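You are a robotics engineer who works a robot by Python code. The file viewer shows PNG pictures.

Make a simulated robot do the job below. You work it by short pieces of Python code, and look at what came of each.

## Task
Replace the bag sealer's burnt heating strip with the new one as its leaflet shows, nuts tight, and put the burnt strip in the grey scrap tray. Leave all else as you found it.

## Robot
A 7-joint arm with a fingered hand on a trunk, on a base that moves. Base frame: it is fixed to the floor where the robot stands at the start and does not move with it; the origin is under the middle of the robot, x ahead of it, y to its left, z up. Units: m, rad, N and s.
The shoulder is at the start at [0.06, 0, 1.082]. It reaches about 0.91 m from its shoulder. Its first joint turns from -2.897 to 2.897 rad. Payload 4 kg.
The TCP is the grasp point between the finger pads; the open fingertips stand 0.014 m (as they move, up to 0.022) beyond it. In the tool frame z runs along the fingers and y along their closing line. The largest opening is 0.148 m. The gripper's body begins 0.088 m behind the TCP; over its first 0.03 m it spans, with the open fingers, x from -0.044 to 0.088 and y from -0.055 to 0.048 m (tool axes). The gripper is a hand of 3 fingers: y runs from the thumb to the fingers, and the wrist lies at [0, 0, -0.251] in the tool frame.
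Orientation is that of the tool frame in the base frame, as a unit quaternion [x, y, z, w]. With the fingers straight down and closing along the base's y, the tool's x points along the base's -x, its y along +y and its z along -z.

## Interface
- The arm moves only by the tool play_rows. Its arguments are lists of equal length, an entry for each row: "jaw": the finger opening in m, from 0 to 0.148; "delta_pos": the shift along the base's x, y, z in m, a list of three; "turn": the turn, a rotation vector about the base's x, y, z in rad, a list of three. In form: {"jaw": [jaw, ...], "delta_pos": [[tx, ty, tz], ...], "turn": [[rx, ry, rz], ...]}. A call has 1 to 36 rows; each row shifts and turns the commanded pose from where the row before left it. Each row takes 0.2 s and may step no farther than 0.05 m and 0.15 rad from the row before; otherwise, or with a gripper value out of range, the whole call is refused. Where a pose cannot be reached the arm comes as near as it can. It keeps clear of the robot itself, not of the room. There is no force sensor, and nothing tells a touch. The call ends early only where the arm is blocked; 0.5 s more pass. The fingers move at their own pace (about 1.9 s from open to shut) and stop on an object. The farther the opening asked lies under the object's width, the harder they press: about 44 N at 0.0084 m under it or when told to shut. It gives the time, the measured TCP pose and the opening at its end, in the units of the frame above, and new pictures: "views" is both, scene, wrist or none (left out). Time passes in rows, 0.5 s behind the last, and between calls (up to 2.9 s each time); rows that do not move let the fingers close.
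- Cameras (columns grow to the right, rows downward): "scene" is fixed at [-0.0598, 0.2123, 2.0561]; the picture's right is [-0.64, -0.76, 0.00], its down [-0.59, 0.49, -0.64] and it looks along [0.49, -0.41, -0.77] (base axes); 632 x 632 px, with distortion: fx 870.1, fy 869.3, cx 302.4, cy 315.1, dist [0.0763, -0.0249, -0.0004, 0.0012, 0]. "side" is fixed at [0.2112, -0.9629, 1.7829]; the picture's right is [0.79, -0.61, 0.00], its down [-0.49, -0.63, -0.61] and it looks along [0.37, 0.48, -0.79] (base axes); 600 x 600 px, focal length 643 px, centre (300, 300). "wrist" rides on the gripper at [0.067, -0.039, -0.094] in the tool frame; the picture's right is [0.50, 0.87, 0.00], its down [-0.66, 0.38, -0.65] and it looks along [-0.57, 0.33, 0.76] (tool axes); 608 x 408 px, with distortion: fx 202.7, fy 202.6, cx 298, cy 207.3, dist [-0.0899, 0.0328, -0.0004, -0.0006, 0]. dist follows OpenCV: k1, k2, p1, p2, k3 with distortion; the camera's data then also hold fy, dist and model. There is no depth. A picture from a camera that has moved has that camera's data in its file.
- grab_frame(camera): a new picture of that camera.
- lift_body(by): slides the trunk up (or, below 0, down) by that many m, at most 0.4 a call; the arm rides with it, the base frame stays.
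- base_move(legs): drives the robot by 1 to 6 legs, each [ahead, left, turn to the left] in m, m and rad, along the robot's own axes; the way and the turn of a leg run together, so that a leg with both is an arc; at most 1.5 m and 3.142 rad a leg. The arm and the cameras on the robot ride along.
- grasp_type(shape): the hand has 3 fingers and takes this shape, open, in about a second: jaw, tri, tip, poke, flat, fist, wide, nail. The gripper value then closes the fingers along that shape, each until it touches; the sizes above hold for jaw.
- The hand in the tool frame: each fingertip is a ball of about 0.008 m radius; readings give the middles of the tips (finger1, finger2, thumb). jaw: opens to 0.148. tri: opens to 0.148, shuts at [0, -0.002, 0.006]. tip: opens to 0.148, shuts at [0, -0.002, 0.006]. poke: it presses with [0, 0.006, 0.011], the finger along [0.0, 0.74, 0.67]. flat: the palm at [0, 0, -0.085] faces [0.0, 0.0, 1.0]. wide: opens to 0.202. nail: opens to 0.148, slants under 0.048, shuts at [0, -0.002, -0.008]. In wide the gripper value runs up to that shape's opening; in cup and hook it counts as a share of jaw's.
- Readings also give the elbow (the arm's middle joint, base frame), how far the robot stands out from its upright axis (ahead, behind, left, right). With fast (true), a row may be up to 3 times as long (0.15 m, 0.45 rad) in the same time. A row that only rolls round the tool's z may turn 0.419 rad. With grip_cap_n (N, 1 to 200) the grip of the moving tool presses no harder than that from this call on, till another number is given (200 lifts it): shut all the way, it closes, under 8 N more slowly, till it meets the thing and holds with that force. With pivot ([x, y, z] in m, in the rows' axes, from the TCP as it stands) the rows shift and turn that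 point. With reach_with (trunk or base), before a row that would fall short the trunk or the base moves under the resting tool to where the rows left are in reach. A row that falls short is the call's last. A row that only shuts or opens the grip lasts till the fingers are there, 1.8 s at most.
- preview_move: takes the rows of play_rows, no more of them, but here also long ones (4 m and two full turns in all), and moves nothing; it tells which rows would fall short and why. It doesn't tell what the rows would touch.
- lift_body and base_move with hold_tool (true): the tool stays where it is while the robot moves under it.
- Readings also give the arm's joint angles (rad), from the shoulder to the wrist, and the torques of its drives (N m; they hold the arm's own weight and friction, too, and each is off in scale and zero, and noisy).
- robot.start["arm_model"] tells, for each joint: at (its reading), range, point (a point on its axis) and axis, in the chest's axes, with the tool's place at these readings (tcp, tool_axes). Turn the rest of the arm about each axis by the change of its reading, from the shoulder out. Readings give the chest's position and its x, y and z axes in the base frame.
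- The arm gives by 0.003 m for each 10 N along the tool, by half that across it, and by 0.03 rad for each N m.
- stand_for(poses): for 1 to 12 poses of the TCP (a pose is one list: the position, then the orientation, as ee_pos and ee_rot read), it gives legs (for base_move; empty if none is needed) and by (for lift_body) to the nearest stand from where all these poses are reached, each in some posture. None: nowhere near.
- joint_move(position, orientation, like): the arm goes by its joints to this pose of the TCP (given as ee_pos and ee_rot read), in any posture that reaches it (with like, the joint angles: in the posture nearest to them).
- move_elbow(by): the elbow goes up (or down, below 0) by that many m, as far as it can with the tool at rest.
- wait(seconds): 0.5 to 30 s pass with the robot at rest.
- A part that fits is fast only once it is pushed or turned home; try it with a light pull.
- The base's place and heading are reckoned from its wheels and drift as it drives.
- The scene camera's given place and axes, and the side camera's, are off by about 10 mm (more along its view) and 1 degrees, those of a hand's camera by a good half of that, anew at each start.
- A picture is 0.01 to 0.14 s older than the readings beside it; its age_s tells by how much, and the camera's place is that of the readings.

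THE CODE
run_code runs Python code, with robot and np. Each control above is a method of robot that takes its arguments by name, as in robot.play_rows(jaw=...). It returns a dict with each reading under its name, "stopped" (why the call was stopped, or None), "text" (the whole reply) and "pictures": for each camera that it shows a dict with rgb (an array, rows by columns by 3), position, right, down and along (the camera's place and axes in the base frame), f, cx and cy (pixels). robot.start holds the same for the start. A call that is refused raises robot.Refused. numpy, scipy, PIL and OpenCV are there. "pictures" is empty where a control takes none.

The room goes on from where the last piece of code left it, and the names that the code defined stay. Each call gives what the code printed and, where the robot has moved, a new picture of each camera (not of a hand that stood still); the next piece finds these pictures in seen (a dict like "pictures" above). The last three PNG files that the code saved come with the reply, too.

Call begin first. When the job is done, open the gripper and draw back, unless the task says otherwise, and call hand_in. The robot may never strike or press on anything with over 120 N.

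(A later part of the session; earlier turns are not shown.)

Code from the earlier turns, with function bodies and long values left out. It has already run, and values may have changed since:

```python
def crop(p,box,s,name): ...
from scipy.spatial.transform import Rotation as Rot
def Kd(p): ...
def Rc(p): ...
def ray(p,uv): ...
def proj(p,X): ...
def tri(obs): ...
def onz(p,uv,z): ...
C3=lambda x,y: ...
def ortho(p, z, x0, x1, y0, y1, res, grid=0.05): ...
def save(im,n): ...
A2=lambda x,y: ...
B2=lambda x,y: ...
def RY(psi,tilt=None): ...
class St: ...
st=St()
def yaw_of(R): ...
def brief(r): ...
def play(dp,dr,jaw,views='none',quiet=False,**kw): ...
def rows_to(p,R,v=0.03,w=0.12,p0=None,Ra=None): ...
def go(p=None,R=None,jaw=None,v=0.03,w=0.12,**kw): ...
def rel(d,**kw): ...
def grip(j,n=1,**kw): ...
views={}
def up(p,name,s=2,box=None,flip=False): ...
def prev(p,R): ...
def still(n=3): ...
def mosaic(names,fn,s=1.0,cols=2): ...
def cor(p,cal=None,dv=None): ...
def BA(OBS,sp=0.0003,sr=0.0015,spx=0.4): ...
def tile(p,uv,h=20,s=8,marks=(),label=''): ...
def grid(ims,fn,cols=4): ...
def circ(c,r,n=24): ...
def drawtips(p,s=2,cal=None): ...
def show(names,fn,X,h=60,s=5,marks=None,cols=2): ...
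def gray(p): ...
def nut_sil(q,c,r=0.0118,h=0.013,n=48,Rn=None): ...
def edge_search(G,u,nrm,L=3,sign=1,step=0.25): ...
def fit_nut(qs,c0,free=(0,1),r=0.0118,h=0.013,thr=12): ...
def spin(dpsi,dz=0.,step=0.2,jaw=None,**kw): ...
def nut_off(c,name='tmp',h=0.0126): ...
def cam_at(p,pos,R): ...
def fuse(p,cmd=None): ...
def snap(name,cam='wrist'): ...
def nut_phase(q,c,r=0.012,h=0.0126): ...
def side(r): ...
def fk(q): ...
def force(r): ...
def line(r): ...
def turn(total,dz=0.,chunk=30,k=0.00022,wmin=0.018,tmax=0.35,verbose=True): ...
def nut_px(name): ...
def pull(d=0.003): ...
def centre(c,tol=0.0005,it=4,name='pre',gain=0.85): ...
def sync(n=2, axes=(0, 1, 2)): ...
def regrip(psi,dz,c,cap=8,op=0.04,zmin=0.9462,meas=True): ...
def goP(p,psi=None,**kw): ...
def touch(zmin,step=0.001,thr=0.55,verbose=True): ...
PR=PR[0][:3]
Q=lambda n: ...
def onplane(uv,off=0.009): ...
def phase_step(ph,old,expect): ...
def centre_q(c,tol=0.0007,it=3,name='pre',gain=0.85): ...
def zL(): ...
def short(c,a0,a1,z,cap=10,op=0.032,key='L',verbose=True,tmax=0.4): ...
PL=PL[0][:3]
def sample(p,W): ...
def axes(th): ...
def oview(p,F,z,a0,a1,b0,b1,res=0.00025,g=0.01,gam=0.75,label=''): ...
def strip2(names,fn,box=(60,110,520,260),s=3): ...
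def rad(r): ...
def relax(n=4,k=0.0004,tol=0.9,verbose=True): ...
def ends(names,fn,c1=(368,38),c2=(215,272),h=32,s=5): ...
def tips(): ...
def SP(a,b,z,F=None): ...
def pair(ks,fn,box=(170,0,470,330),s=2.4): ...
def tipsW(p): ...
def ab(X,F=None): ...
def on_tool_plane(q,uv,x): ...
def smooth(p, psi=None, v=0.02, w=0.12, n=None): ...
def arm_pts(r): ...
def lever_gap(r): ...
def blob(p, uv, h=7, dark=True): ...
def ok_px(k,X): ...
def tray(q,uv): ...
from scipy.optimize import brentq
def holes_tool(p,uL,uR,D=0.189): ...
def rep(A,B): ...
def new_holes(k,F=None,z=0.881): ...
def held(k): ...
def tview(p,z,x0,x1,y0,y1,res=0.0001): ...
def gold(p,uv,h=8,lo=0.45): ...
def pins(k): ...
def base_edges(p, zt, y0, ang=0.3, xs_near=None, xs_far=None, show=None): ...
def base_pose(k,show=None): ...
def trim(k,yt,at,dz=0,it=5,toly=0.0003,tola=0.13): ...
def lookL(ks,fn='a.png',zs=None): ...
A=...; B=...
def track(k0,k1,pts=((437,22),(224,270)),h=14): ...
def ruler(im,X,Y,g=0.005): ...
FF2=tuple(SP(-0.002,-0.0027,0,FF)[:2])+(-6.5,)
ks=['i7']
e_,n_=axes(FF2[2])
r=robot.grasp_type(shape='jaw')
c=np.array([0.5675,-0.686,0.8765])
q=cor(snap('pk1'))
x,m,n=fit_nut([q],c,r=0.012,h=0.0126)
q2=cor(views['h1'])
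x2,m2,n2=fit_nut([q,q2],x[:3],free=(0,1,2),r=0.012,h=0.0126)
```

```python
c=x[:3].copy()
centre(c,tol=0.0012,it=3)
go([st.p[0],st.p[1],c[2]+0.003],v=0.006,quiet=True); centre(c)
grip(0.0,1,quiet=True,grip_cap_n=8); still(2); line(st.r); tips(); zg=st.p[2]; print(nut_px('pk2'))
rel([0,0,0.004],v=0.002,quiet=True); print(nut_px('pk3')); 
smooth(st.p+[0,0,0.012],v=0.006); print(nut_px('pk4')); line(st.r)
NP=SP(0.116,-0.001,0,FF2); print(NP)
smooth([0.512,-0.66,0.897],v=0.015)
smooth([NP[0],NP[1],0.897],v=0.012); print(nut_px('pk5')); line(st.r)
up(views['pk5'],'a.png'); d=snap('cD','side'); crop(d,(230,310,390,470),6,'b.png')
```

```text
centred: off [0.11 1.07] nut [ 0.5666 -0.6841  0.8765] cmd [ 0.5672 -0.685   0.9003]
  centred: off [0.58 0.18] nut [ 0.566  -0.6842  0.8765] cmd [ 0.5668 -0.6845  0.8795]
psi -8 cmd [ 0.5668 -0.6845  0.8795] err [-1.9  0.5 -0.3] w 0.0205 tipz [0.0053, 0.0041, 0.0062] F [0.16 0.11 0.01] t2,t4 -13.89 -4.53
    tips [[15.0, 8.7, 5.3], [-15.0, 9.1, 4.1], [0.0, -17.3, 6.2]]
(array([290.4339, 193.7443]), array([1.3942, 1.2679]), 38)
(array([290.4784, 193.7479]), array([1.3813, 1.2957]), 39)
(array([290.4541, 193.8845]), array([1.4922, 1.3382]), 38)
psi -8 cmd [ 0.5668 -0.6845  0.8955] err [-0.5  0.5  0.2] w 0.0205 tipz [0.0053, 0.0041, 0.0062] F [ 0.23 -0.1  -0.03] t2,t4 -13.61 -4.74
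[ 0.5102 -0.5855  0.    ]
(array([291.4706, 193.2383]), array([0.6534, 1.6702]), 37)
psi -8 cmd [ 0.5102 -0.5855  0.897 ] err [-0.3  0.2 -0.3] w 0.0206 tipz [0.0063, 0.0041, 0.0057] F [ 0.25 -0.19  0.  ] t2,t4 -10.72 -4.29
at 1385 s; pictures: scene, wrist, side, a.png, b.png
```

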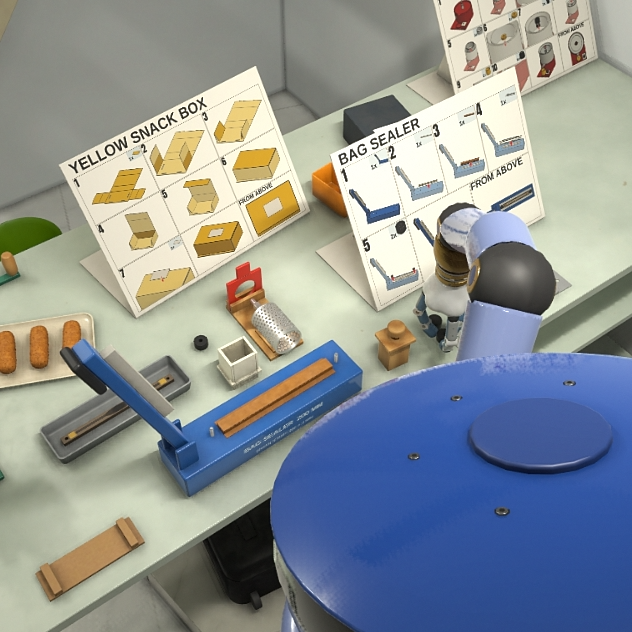

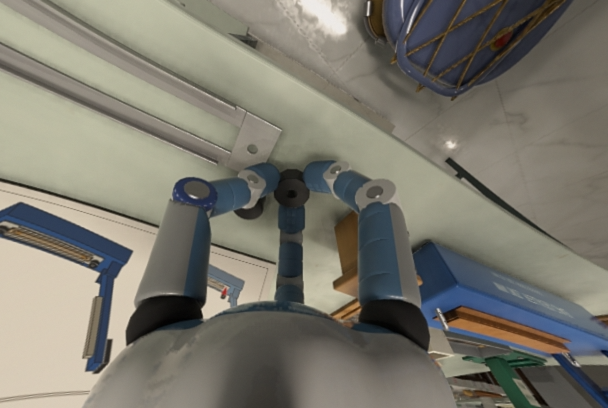

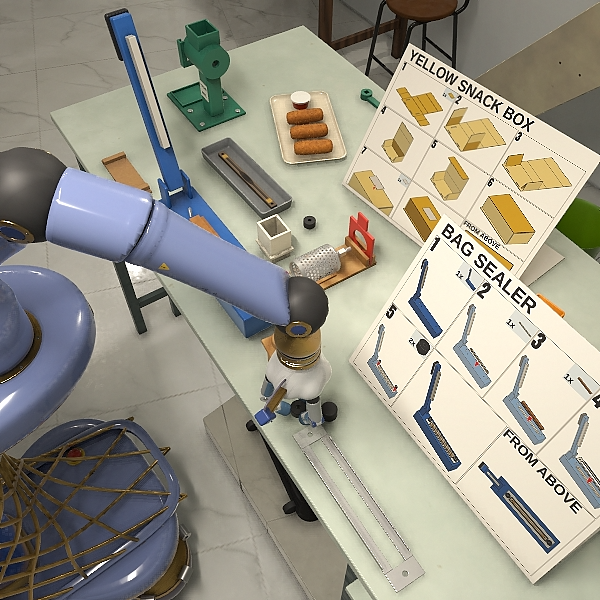

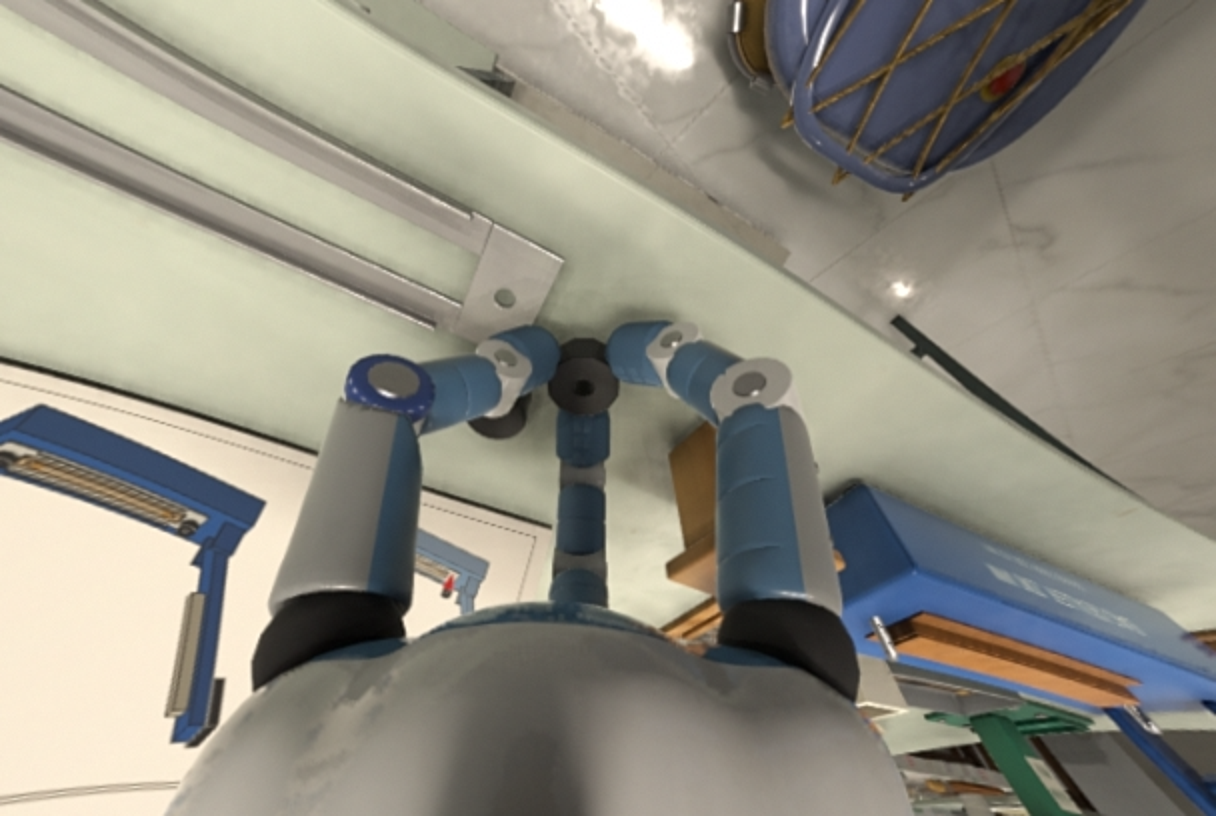

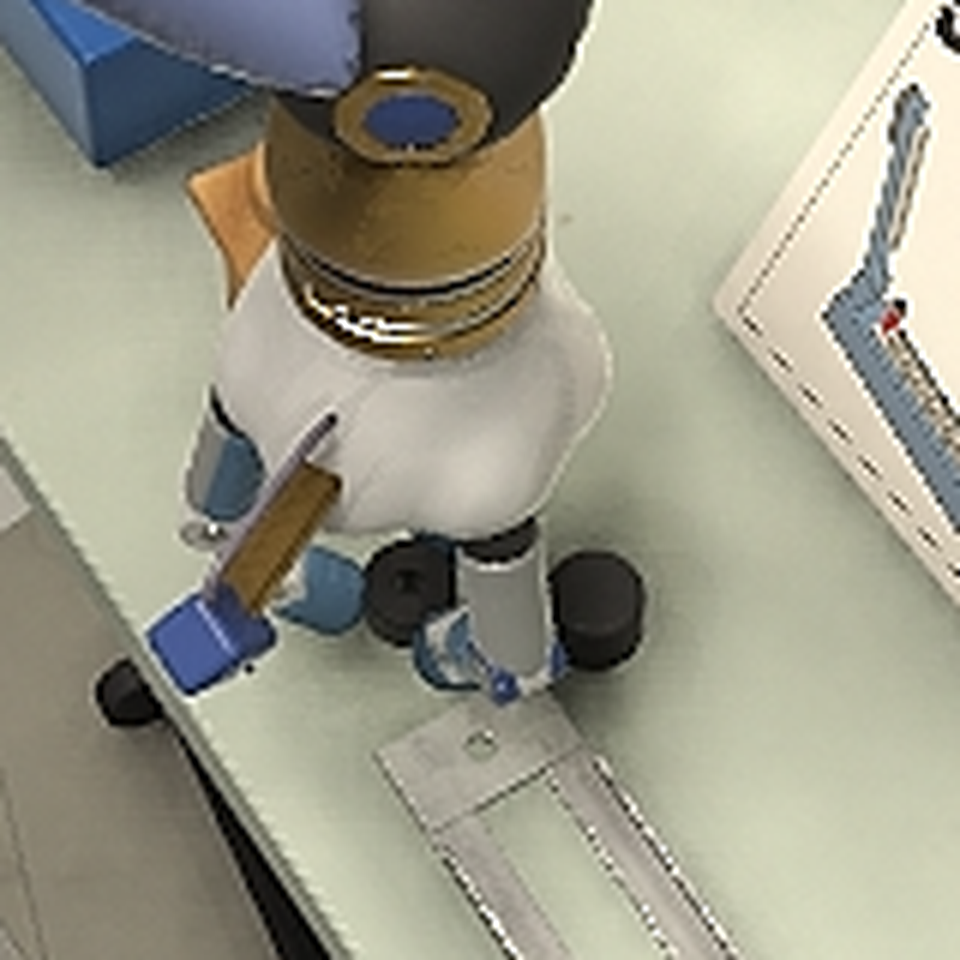

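```python
go([NP[0],NP[1],0.883],v=0.004,quiet=True); line(st.r)
print(touch(0.8775,step=0.001,thr=0.45))
grip(0.034,1,quiet=True); still(2); line(st.r)
rel([0,0,0.02],v=0.005,quiet=True); sync(1); q=cor(snap('pk6'))
x,m,n=fit_nut([q],np.array([NP[0],NP[1],0.8765]),r=0.012,h=0.0126); print(x,m,n); PR=x[:3].copy(); print(ab(PR,FF2))
smooth([st.p[0],st.p[1]-0.01,0.925],v=0.012)
smooth(SP(-0.008,-0.001,0.925,FF2),-6.5,v=0.025)
r=robot.grasp_type(shape='nail'); st.r=r; st.jaw=0.148
grip(0.058,1,quiet=True,grip_cap_n=20); print(sync(2))
smooth(SP(-0.008,-0.001,0.885,FF2),v=0.012); print(sync(2)); snap('j1'); tips()
save(np.vstack([oview(cor(views[k]),FF2,0.8605,-0.18,0.17,-0.05,0.085,0.0003,label=k) for k in ('pk6','j1')]),'b.png')
```

```text
psi -8 cmd [ 0.5102 -0.5855  0.883 ] err [-0.3 -0.1 -1.1] w 0.0206 tipz [0.0063, 0.0041, 0.0057] F [0.16 0.4  0.05] t2,t4 -11.41 -3.94
psi -8 cmd [ 0.5102 -0.5855  0.882 ] err [ 1.2  0.7 -0.4] w 0.0206 tipz [0.0063, 0.0041, 0.0057] F [-0.24  0.2  -0.01] t2,t4 -11.4 -3.75
psi -8 cmd [ 0.5102 -0.5855  0.881 ] err [-0.8 -0.2 -0.6] w 0.0206 tipz [0.0063, 0.0041, 0.0057] F [-0.06  0.43  0.03] t2,t4 -11.11 -3.8
psi -8 cmd [ 0.5102 -0.5855  0.88  ] err [-0.1  0.9 -1.5] w 0.0206 tipz [0.0063, 0.0041, 0.0057] F [ 0.12 -0.03  0.  ] t2,t4 -11.4 -3.87
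psi -8 cmd [ 0.5102 -0.5855  0.879 ] err [-0.1  0.8 -0.4] w 0.0206 tipz [0.0063, 0.0041, 0.0057] F [-0.01  0.24  0.01] t2,t4 -11.03 -3.79
psi -8 cmd [ 0.5102 -0.5855  0.878 ] err [-0.1  0.8  0.1] w 0.0207 tipz [0.0049, 0.0041, 0.0057] F [0.3  0.26 0.04] t2,t4 -10.5 -3.53
False
psi -8 cmd [ 0.5102 -0.5855  0.878 ] err [-0.6 -0.3  0.3] w 0.0338 tipz [0.0059, 0.0056, 0.0056] F [ 0.12 -0.29  0.03] t2,t4 -10.22 -3.24
[ 0.5096 -0.5833  0.8765  0.012   0.0126] 0.14787002867781052 50
[[ 0.1181 -0.0019  0.8765]]
[-0.0007 -0.0011  0.0005]
[0.0019 0.0006 0.0001]
    tips [[31.7, 18.5, -1.7], [-32.3, 17.3, -1.1], [0.4, -37.4, -2.0]]
at 1401 s; pictures: scene, wrist, side, b.png
```

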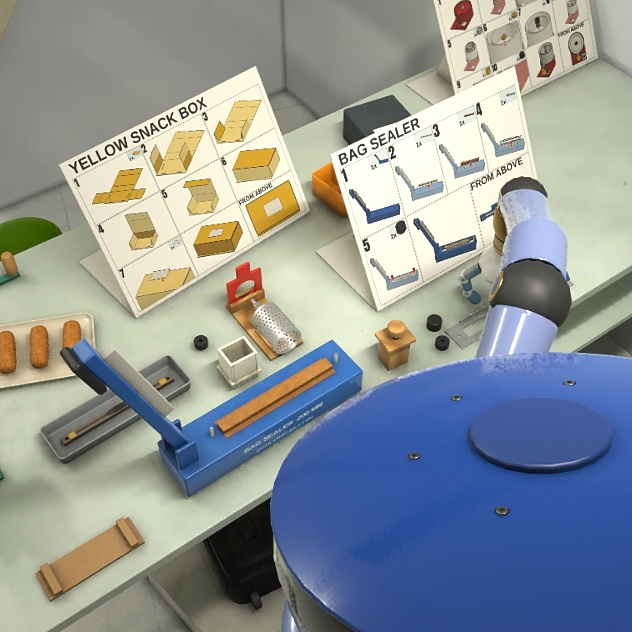

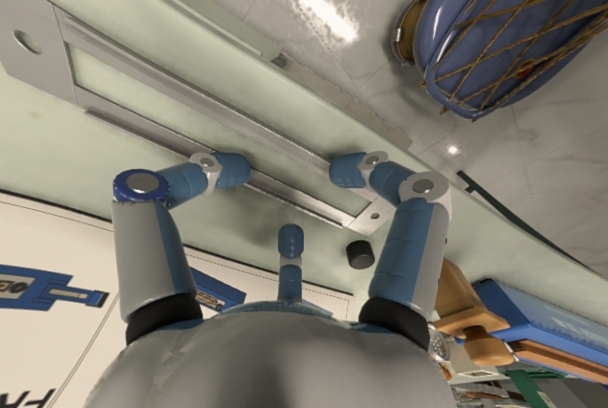

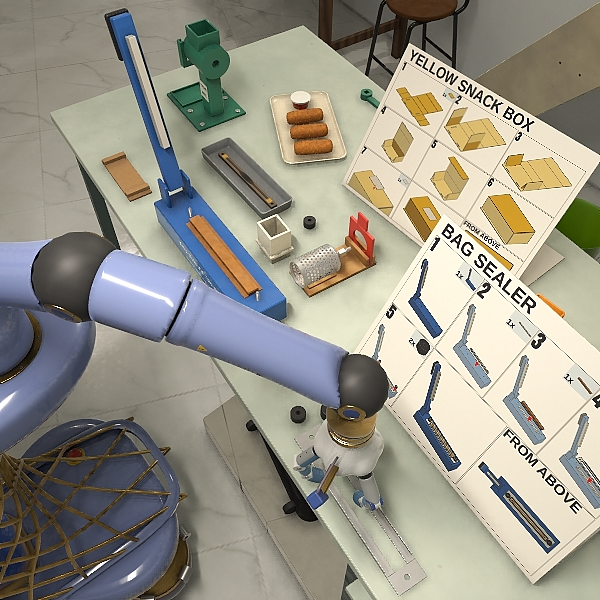

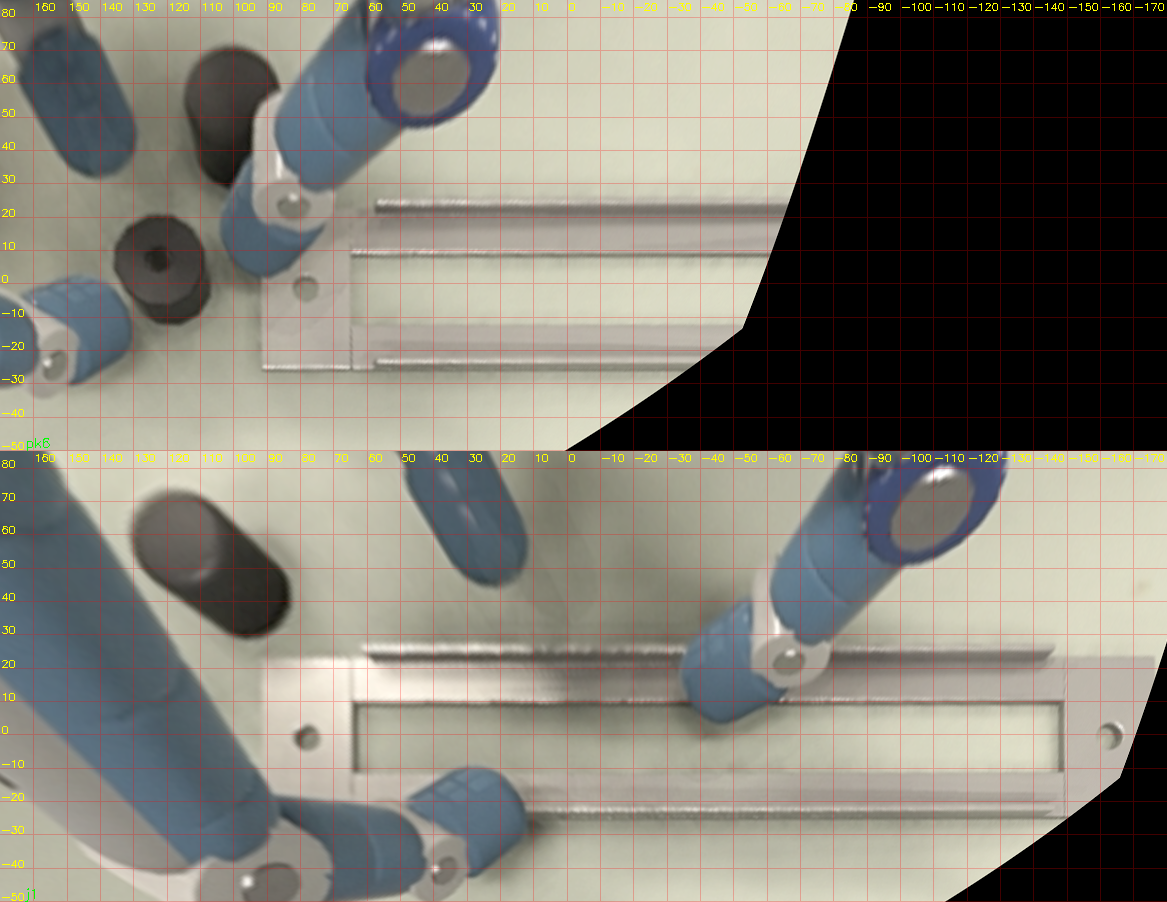

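```python
grip(0.058,1,quiet=True,grip_cap_n=6)
T=SP(-0.010,-0.001,0.878,FF2); go(T,v=0.004,quiet=True); print(sync(2)); go(T,quiet=True)
rel([0,0,-0.007],v=0.003,quiet=True); line(st.r)
print(touch(0.862,step=0.001,thr=0.45,verbose=False)); line(st.r); tips()
grip(0.0535,1,quiet=True,grip_cap_n=6); still(2); line(st.r); tips()
print(touch(st.p[2]-0.005,step=0.001,thr=0.45,verbose=False)); line(st.r); tips()
grip(0.046,1,quiet=True,grip_cap_n=6); still(6); line(st.r); tips(); snap('j2')
ks=['j2']
for i,z in enumerate((0.867,0.871,0.877,0.883)):
    go([st.p[0],st.p[1],z],v=0.002,quiet=True); line(st.r); tips(); snap('j%d'%(3+i)); ks.append('j%d'%(3+i))
save(np.vstack([oview(cor(views[k]),FF2,0.8605,-0.18,0.14,-0.03,0.055,0.0003,label=k) for k in (ks[0],ks[2],ks[4])]),'b.png')
d=snap('cD','side'); crop(d,(260,360,440,600),4,'a.png')
```

```text
[-0.0006 -0.0001  0.0001]
psi -6 cmd [ 0.496  -0.7107  0.871 ] err [ 0.2 -0.9  1.1] w 0.0567 tipz [-0.0017, -0.0011, -0.002] F [0.07 0.32 0.02] t2,t4 -13.33 -4.11
True
psi -6 cmd [ 0.496  -0.7107  0.866 ] err [ 1.1 -0.7  0.3] w 0.0567 tipz [-0.0017, -0.0011, -0.0019] F [0.09 0.02 0.06] t2,t4 -12.66 -3.6
    tips [[31.7, 18.5, -1.7], [-32.3, 17.3, -1.1], [0.4, -36.3, -1.9]]
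psi -6 cmd [ 0.496  -0.7107  0.866 ] err [ 0.4 -0.9  1.4] w 0.056 tipz [-0.0029, -0.0029, -0.0062] F [ 0.03  0.85 -0.  ] t2,t4 -13.18 -4.45
    tips [[29.3, 14.8, -2.9], [-30.0, 16.6, -2.9], [-0.3, -31.0, -6.2]]
True
psi -6 cmd [ 0.496  -0.7107  0.864 ] err [ 0.2 -1.1  2.6] w 0.0561 tipz [-0.0029, -0.0029, -0.0062] F [ 0.24  1.74 -0.07] t2,t4 -11.36 -3.74
    tips [[29.3, 14.8, -2.9], [-30.0, 16.6, -2.9], [-0.3, -31.0, -6.2]]
psi -6 cmd [ 0.496  -0.7107  0.864 ] err [0.2 0.2 2. ] w 0.0544 tipz [-0.0038, -0.0029, -0.0062] F [ 1.39  1.53 -0.01] t2,t4 -11.96 -3.7
    tips [[29.5, 15.0, -3.8], [-30.0, 16.6, -2.9], [-0.3, -31.0, -6.2]]
psi -6 cmd [ 0.496  -0.7107  0.867 ] err [-1.5  1.5 -0.5] w 0.0543 tipz [-0.0027, -0.0026, -0.0062] F [0.23 0.14 0.  ] t2,t4 -13.56 -4.2
    tips [[29.3, 15.1, -2.7], [-29.7, 15.0, -2.6], [-0.3, -31.0, -6.2]]
psi -6 cmd [ 0.496  -0.7107  0.871 ] err [0.1 0.9 0.7] w 0.0543 tipz [-0.002, -0.0031, -0.0049] F [ 0.05 -0.21 -0.05] t2,t4 -14.02 -4.35
    tips [[29.8, 15.2, -2.0], [-28.6, 14.1, -3.1], [-0.3, -31.4, -4.9]]
psi -6 cmd [ 0.496  -0.7107  0.877 ] err [-0.3 -0.   0.2] w 0.0543 tipz [-0.002, -0.0031, -0.0047] F [-0.04  0.37  0.04] t2,t4 -13.93 -4.35
    tips [[29.8, 15.2, -2.0], [-28.6, 14.1, -3.1], [-0.1, -29.9, -4.7]]
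psi -6 cmd [ 0.496  -0.7107  0.883 ] err [ 1.  -1.1 -1.1] w 0.0543 tipz [-0.002, -0.0031, -0.0047] F [ 0.13 -0.29  0.  ] t2,t4 -13.69 -4.77
    tips [[29.8, 15.2, -2.0], [-28.6, 14.1, -3.1], [-0.1, -29.9, -4.7]]
at 1419 s; pictures: scene, wrist, side, b.png, a.png
```

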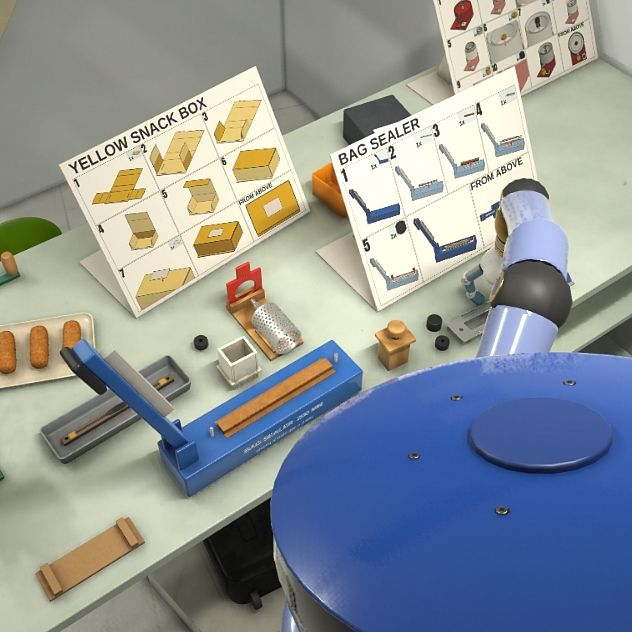

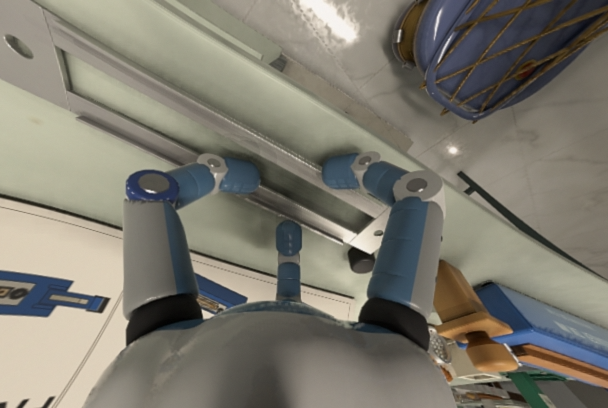

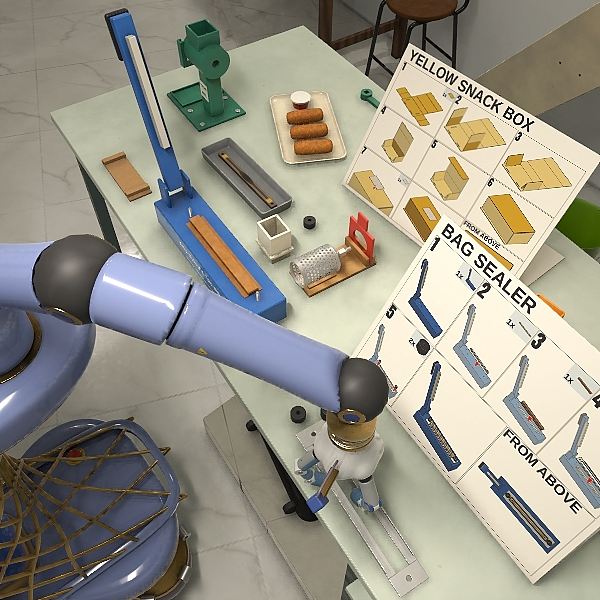

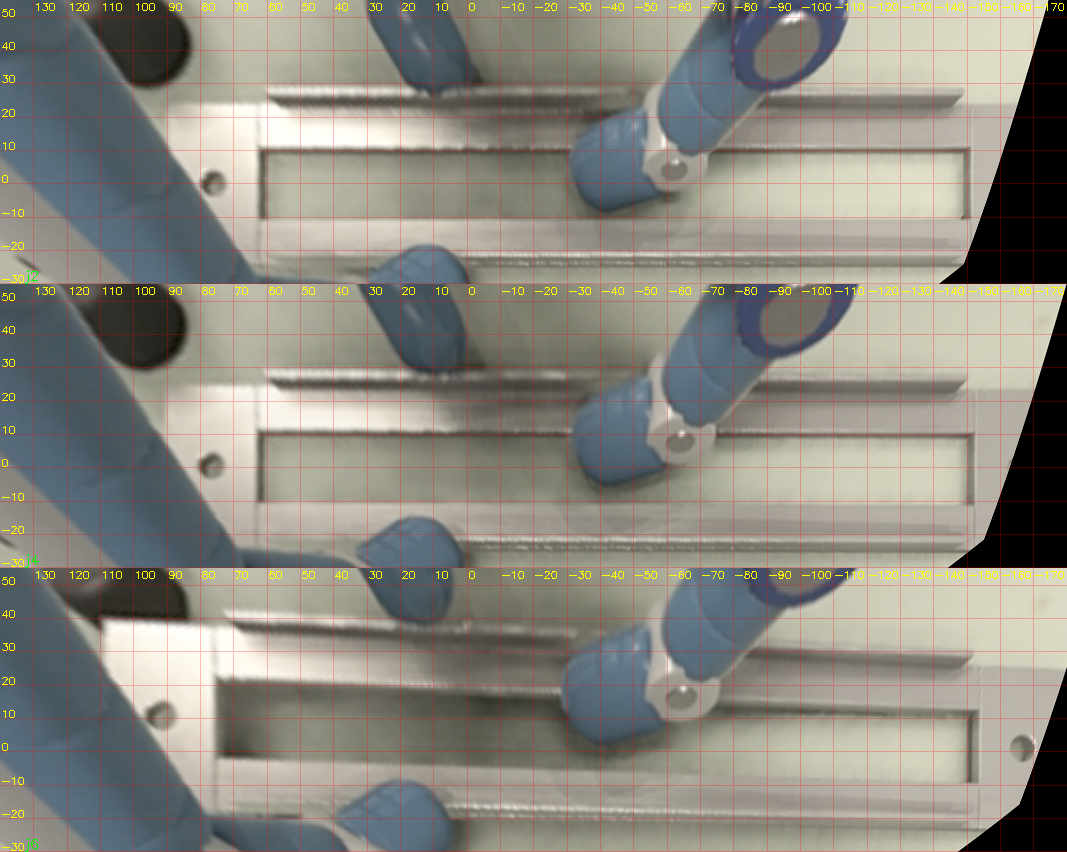

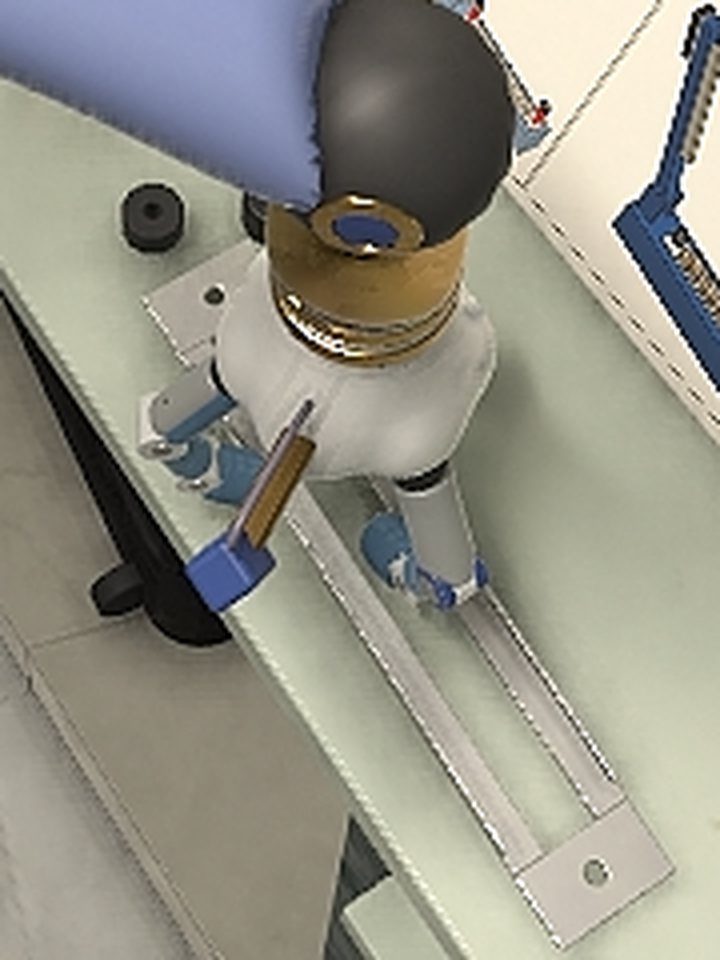

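```python
def frame_end(k,uv=None):
    # left hole from its ray, with the right end on the table
    p=views[k]; q=cor(p); return q
rel([0,0,0.006],v=0.002,quiet=True); line(st.r); tips(); p=snap('j7'); q=cor(p)
uR=blob(p,ok_px('j7',SP(-0.166,0,0.8615,FF2)),12); HRw=onz(q,uR,0.8618)
uL=blob(p,(380,236),4); o,v=ray(q,uL); t=brentq(lambda t: np.linalg.norm(o+t*v-HRw)-0.24,0.1,0.3); HLw=o+t*v
print(uL,uR,(ab([HLw,HRw],FF2)*1000).round(1))
grid([tile(p,uL,20,8,[uL]),tile(p,uR,20,8,[uR])],'a.png',2)
```

```text
psi -6 cmd [ 0.496  -0.7107  0.889 ] err [-0.9 -0.4 -0.7] w 0.0543 tipz [-0.002, -0.0031, -0.0047] F [ 0.03 -0.43 -0.02] t2,t4 -13.39 -4.75
    tips [[29.8, 15.2, -2.0], [-28.6, 14.1, -3.1], [-0.1, -29.9, -4.7]]
[382.7664 236.6953] [35.2379 48.2294] [[  72.5   -4.4  891. ]
 [-165.7   -0.8  861.8]]
at 1422 s; pictures: scene, wrist, side, a.png
```

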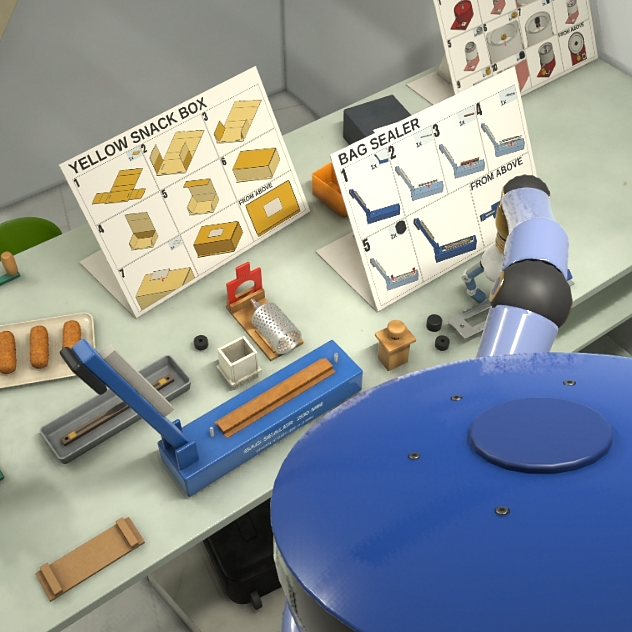

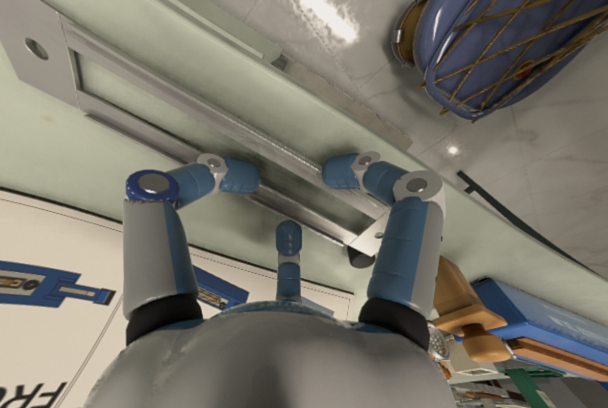

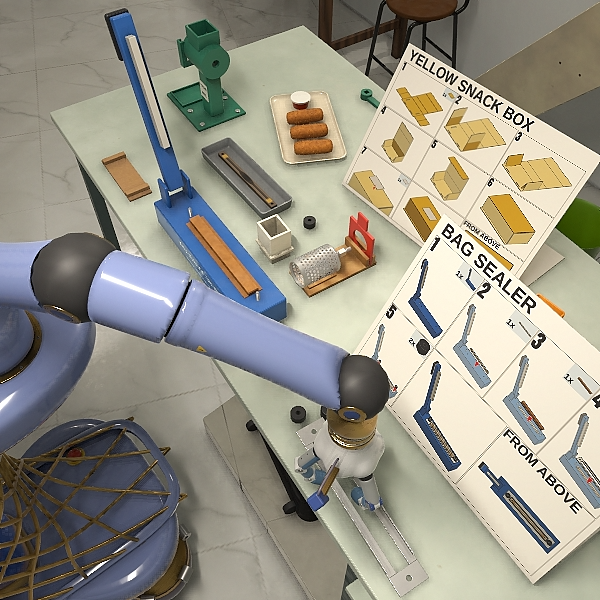

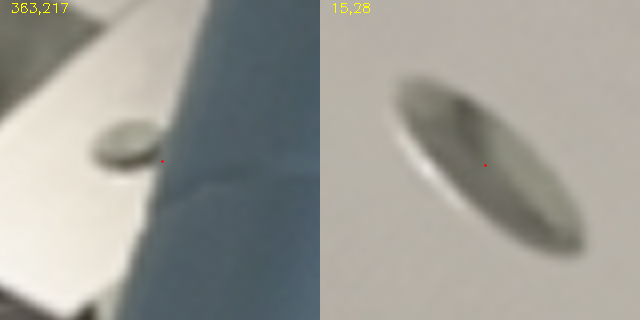

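```python
uL=np.array([378.7,234.7]); o,v=ray(q,uL); t=brentq(lambda t: np.linalg.norm(o+t*v-HRw)-0.24,0.1,0.3); HLw=o+t*v; L=ab(HLw,FF2)[0]; print(L*1000)
assert L[2]>0.8825
e_,n_=axes(FF2[2]); d=(0.112-L[0])*e_+(-0.002-L[1])*0.8*n_; print(d)
rel(d,v=0.003,quiet=True); line(st.r); tips(); snap('j8')
dd=snap('cD','side'); s=snap('cS','scene')
save(np.hstack([tile(dd,(305,425),40,8),tile(s,(445,335),40,8)]),'a.png')
```

```text
[ 73.0817  -1.2881 886.1262]
[0.0038 0.0387 0.    ]
psi -6 cmd [ 0.4998 -0.672   0.889 ] err [-0.1  0.5 -0.2] w 0.0543 tipz [-0.002, -0.0031, -0.0047] F [ 0.15 -0.29 -0.02] t2,t4 -12.74 -4.48
    tips [[29.8, 15.2, -2.0], [-28.6, 14.1, -3.1], [-0.1, -29.9, -4.7]]
at 1427 s; pictures: scene, wrist, side, a.png
```

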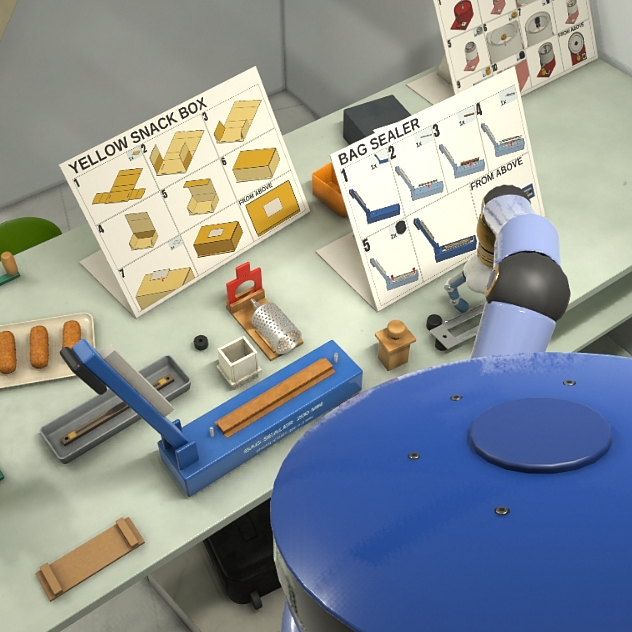

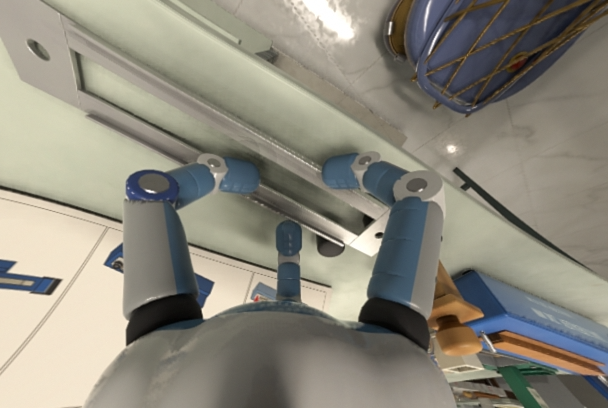

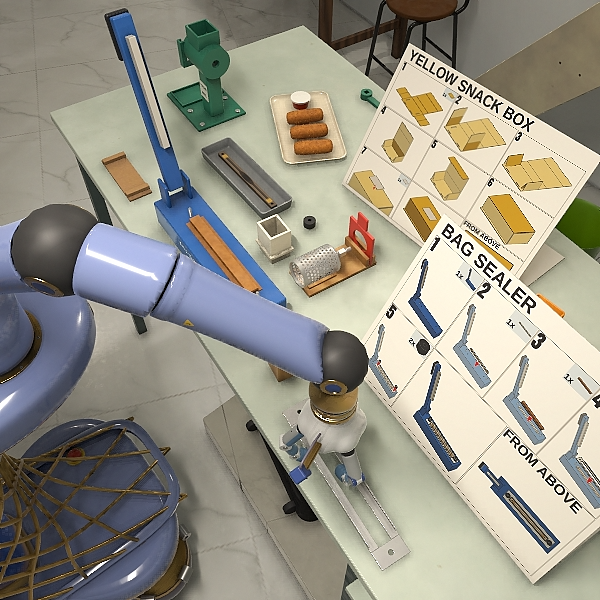

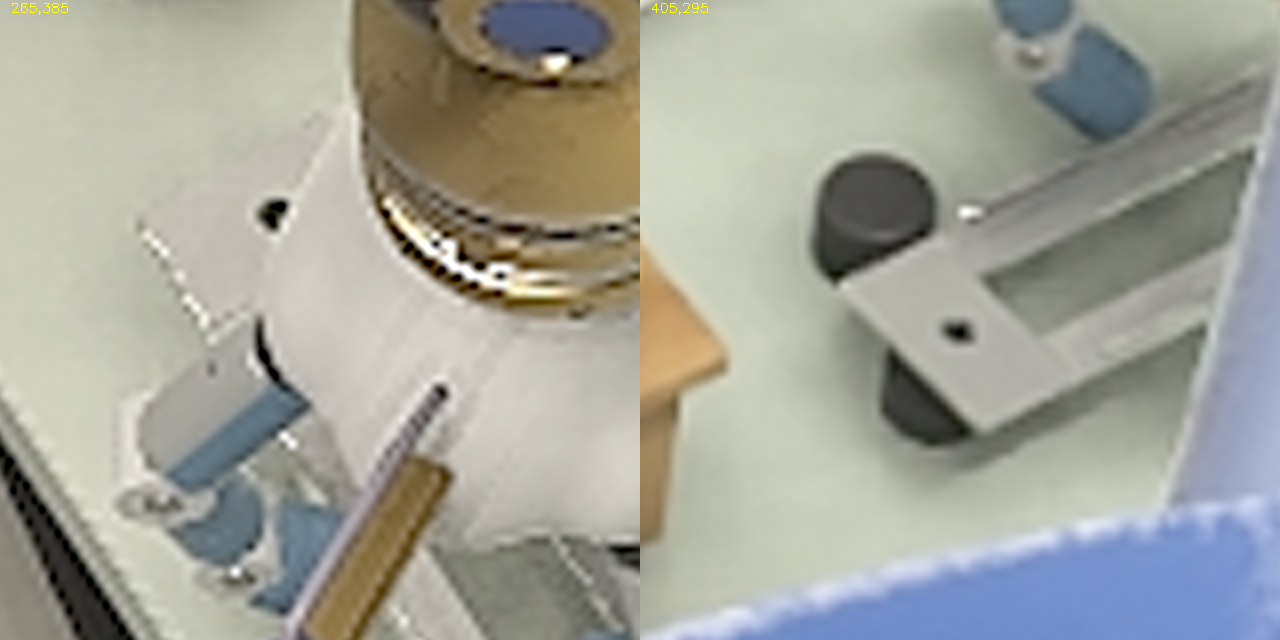

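```python
for i in range(3):
    rel([0,0,-0.0019],quiet=True); line(st.r)
snap('j9')
grip(0.060,1,quiet=True); still(2); line(st.r); tips(); snap('j10')
rel([0,0,0.01],v=0.004,quiet=True); smooth([st.p[0],st.p[1],0.935],v=0.015); snap('j11')
r=robot.grasp_type(shape='jaw'); st.r=r; st.jaw=0.148
grip(0.078,1,quiet=True,grip_cap_n=20)
smooth(SP(0.03,0.01,0.935,FF2),-96.5,v=0.02,w=0.14); print(sync(2))
smooth(SP(0.03,0.01,0.905,FF2),v=0.012); print(sync(2)); snap('j12')
save(np.vstack([oview(cor(views[k]),FF2,z,-0.16,0.14,-0.04,0.06,0.0003,label=k+' %.4f'%z) for k,z in (('j11',0.879),('j11',0.8615),('j12',0.879),('j12',0.8615))]),'b.png')
dd=snap('cD','side'); s=snap('cS','scene')
save(np.hstack([tile(dd,(305,425),40,8),tile(s,(445,335),40,8)]),'a.png')
```

```text
psi -6 cmd [ 0.4998 -0.672   0.8871] err [-0.4  0.3 -0.7] w 0.0543 tipz [-0.002, -0.0031, -0.0047] F [-0.15  0.45  0.01] t2,t4 -12.89 -4.3
psi -6 cmd [ 0.4998 -0.672   0.8852] err [ 1.1  0.6 -1.2] w 0.0543 tipz [-0.002, -0.0031, -0.0047] F [-0.01  0.21  0.02] t2,t4 -12.83 -4.32
psi -6 cmd [ 0.4998 -0.672   0.8833] err [1.  0.6 0.2] w 0.0542 tipz [-0.002, -0.0031, -0.0047] F [-0.22  0.33 -0.05] t2,t4 -11.72 -4.05
psi -6 cmd [ 0.4998 -0.672   0.8833] err [ 0.5  0.9 -0.2] w 0.0601 tipz [-0.0004, -0.0014, -0.0011] F [0.11 0.16 0.02] t2,t4 -12.65 -4.21
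    tips [[32.9, 19.5, -0.4], [-33.2, 19.3, -1.4], [-0.3, -37.7, -1.1]]
[-0.0008  0.0006 -0.001 ]
[0.0015 0.0005 0.0009]
at 1443 s; pictures: scene, wrist, side, b.png, a.png
```

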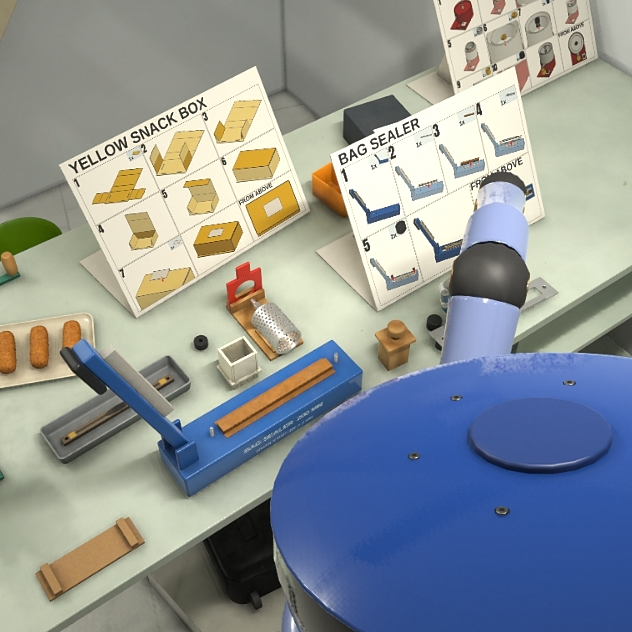

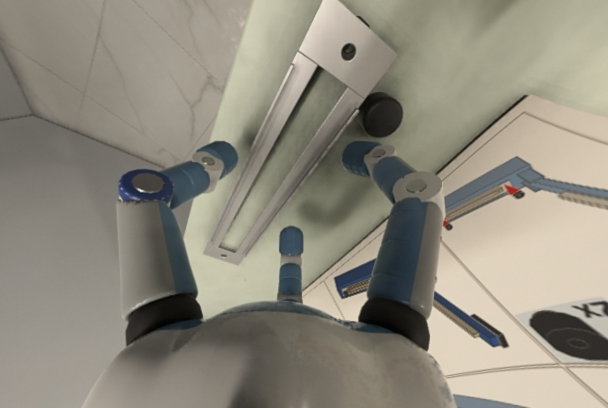

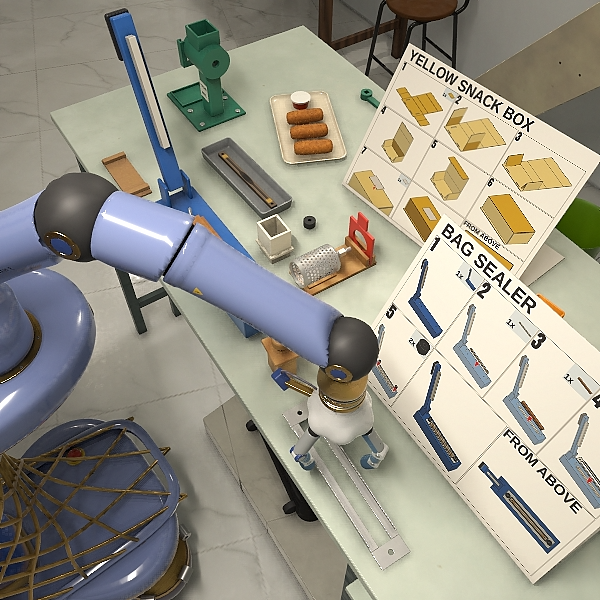

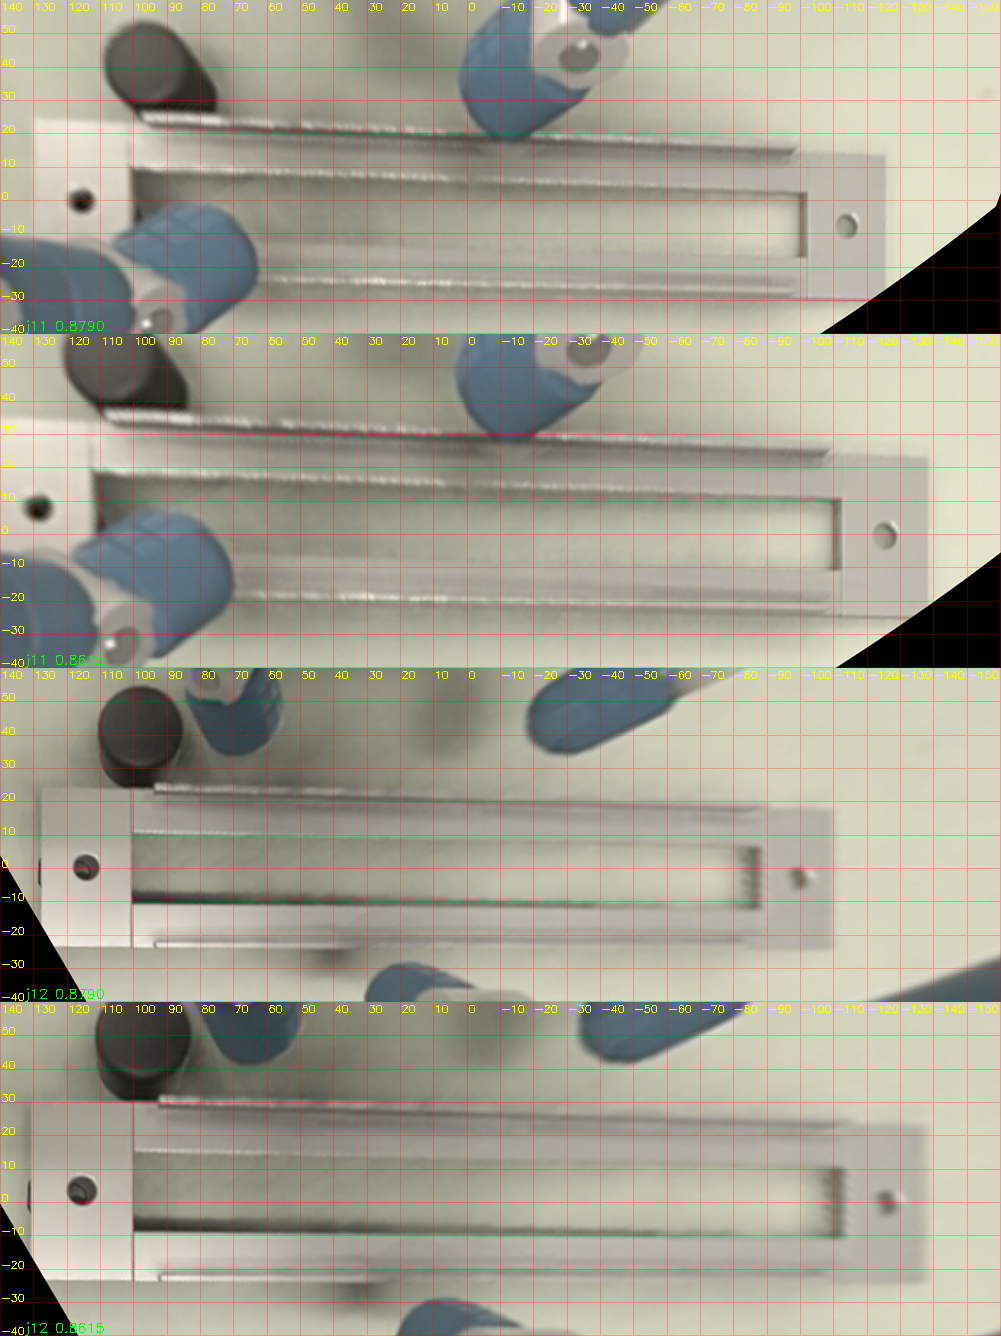

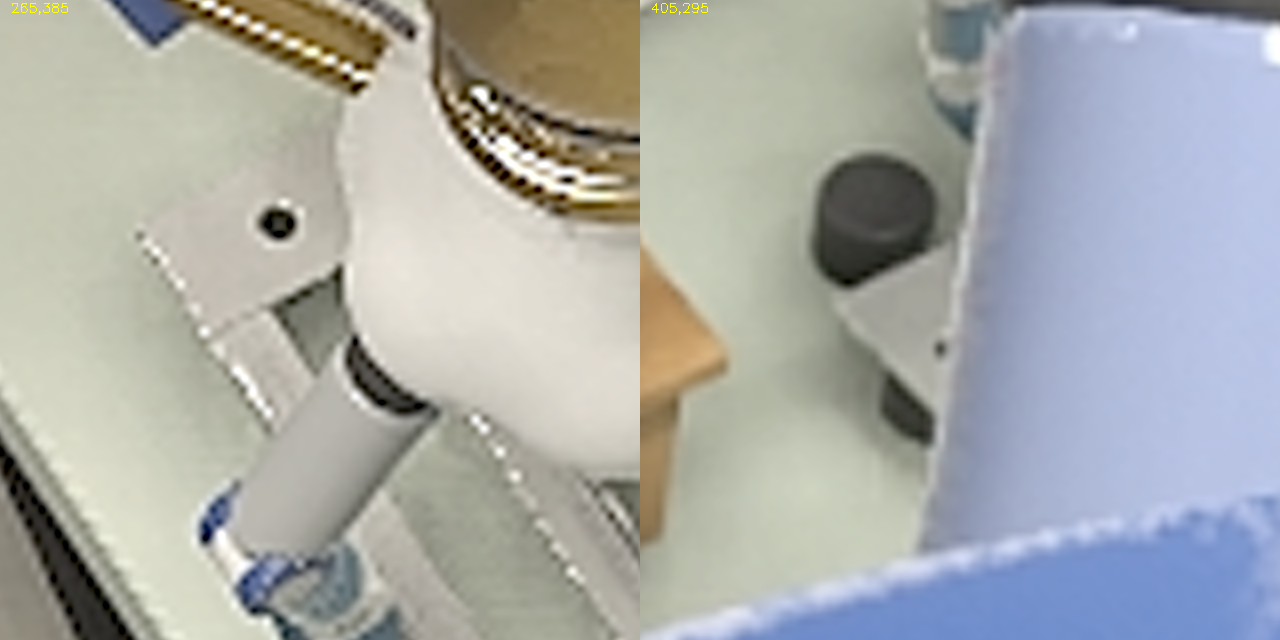

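```python
e_,n_=axes(FF2[2])
RT=Rot.from_rotvec(np.radians(4.2)*n_)*RY(-96.5)
grip(0.078,1,quiet=True,grip_cap_n=8)
go(SP(0.0135,0.0108,0.898,FF2),RT,v=0.006,w=0.03,quiet=True); print(sync(2)); go(SP(0.0135,0.0108,0.898,FF2),quiet=True)
go(SP(0.014,0.0108,0.8802,FF2),v=0.004,quiet=True); line(st.r); p=snap('k10'); print(ab(p['ee_pos'],FF2)*1000)
uL=blob(p,ok_px('k10',SP(0.1145,0,0.879,FF2)),11); uR=blob(p,ok_px('k10',SP(-0.1255,0,0.8615,FF2)),3); A,B=holes_tool(p,uL,uR,0.24); rep(A,B); print(uL,uR)
save(ruler(*tview(p,A[2],-0.16,0.125,-0.05,0.03,0.00025),g=0.01),'b.png'); grid([tile(p,uL,20,8,[uL]),tile(p,uR,20,8,[uR])],'a.png',2)
```

```text
[-0.0014  0.0006 -0.0006]
psi -96 cmd [ 0.5104 -0.6882  0.8802] err [ 0.9 -1.1 -0.6] w 0.0776 tipz [0.0064, 0.0068, 0.0056] F [-0.12 -0.12 -0.02] t2,t4 -13.68 -4.27
[[ 13.3291  11.4745 879.7698]]
Traceback (most recent call last):
  File "code151", line 6, in <module>
    uL=blob(p,ok_px('k10',SP(0.1145,0,0.879,FF2)),11); uR=blob(p,ok_px('k10',SP(-0.1255,0,0.8615,FF2)),3); A,B=holes_tool(p,uL,uR,0.24); rep(A,B); print(uL,uR)
  File "code108", line 15, in blob
    ring=np.hypot(xs-u,ys-v); bg=np.median(w[(ring>h-1.5)&(ring<=h)]); lo=w[ring<=h].min()
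                                           ~^^^^^^^^^^^^^^^^^^^^^^^^
IndexError: boolean index did not match indexed array along axis 0; size of axis is 0 but size of corresponding boolean axis is 23
at 1448 s; pictures: scene, wrist, side
```

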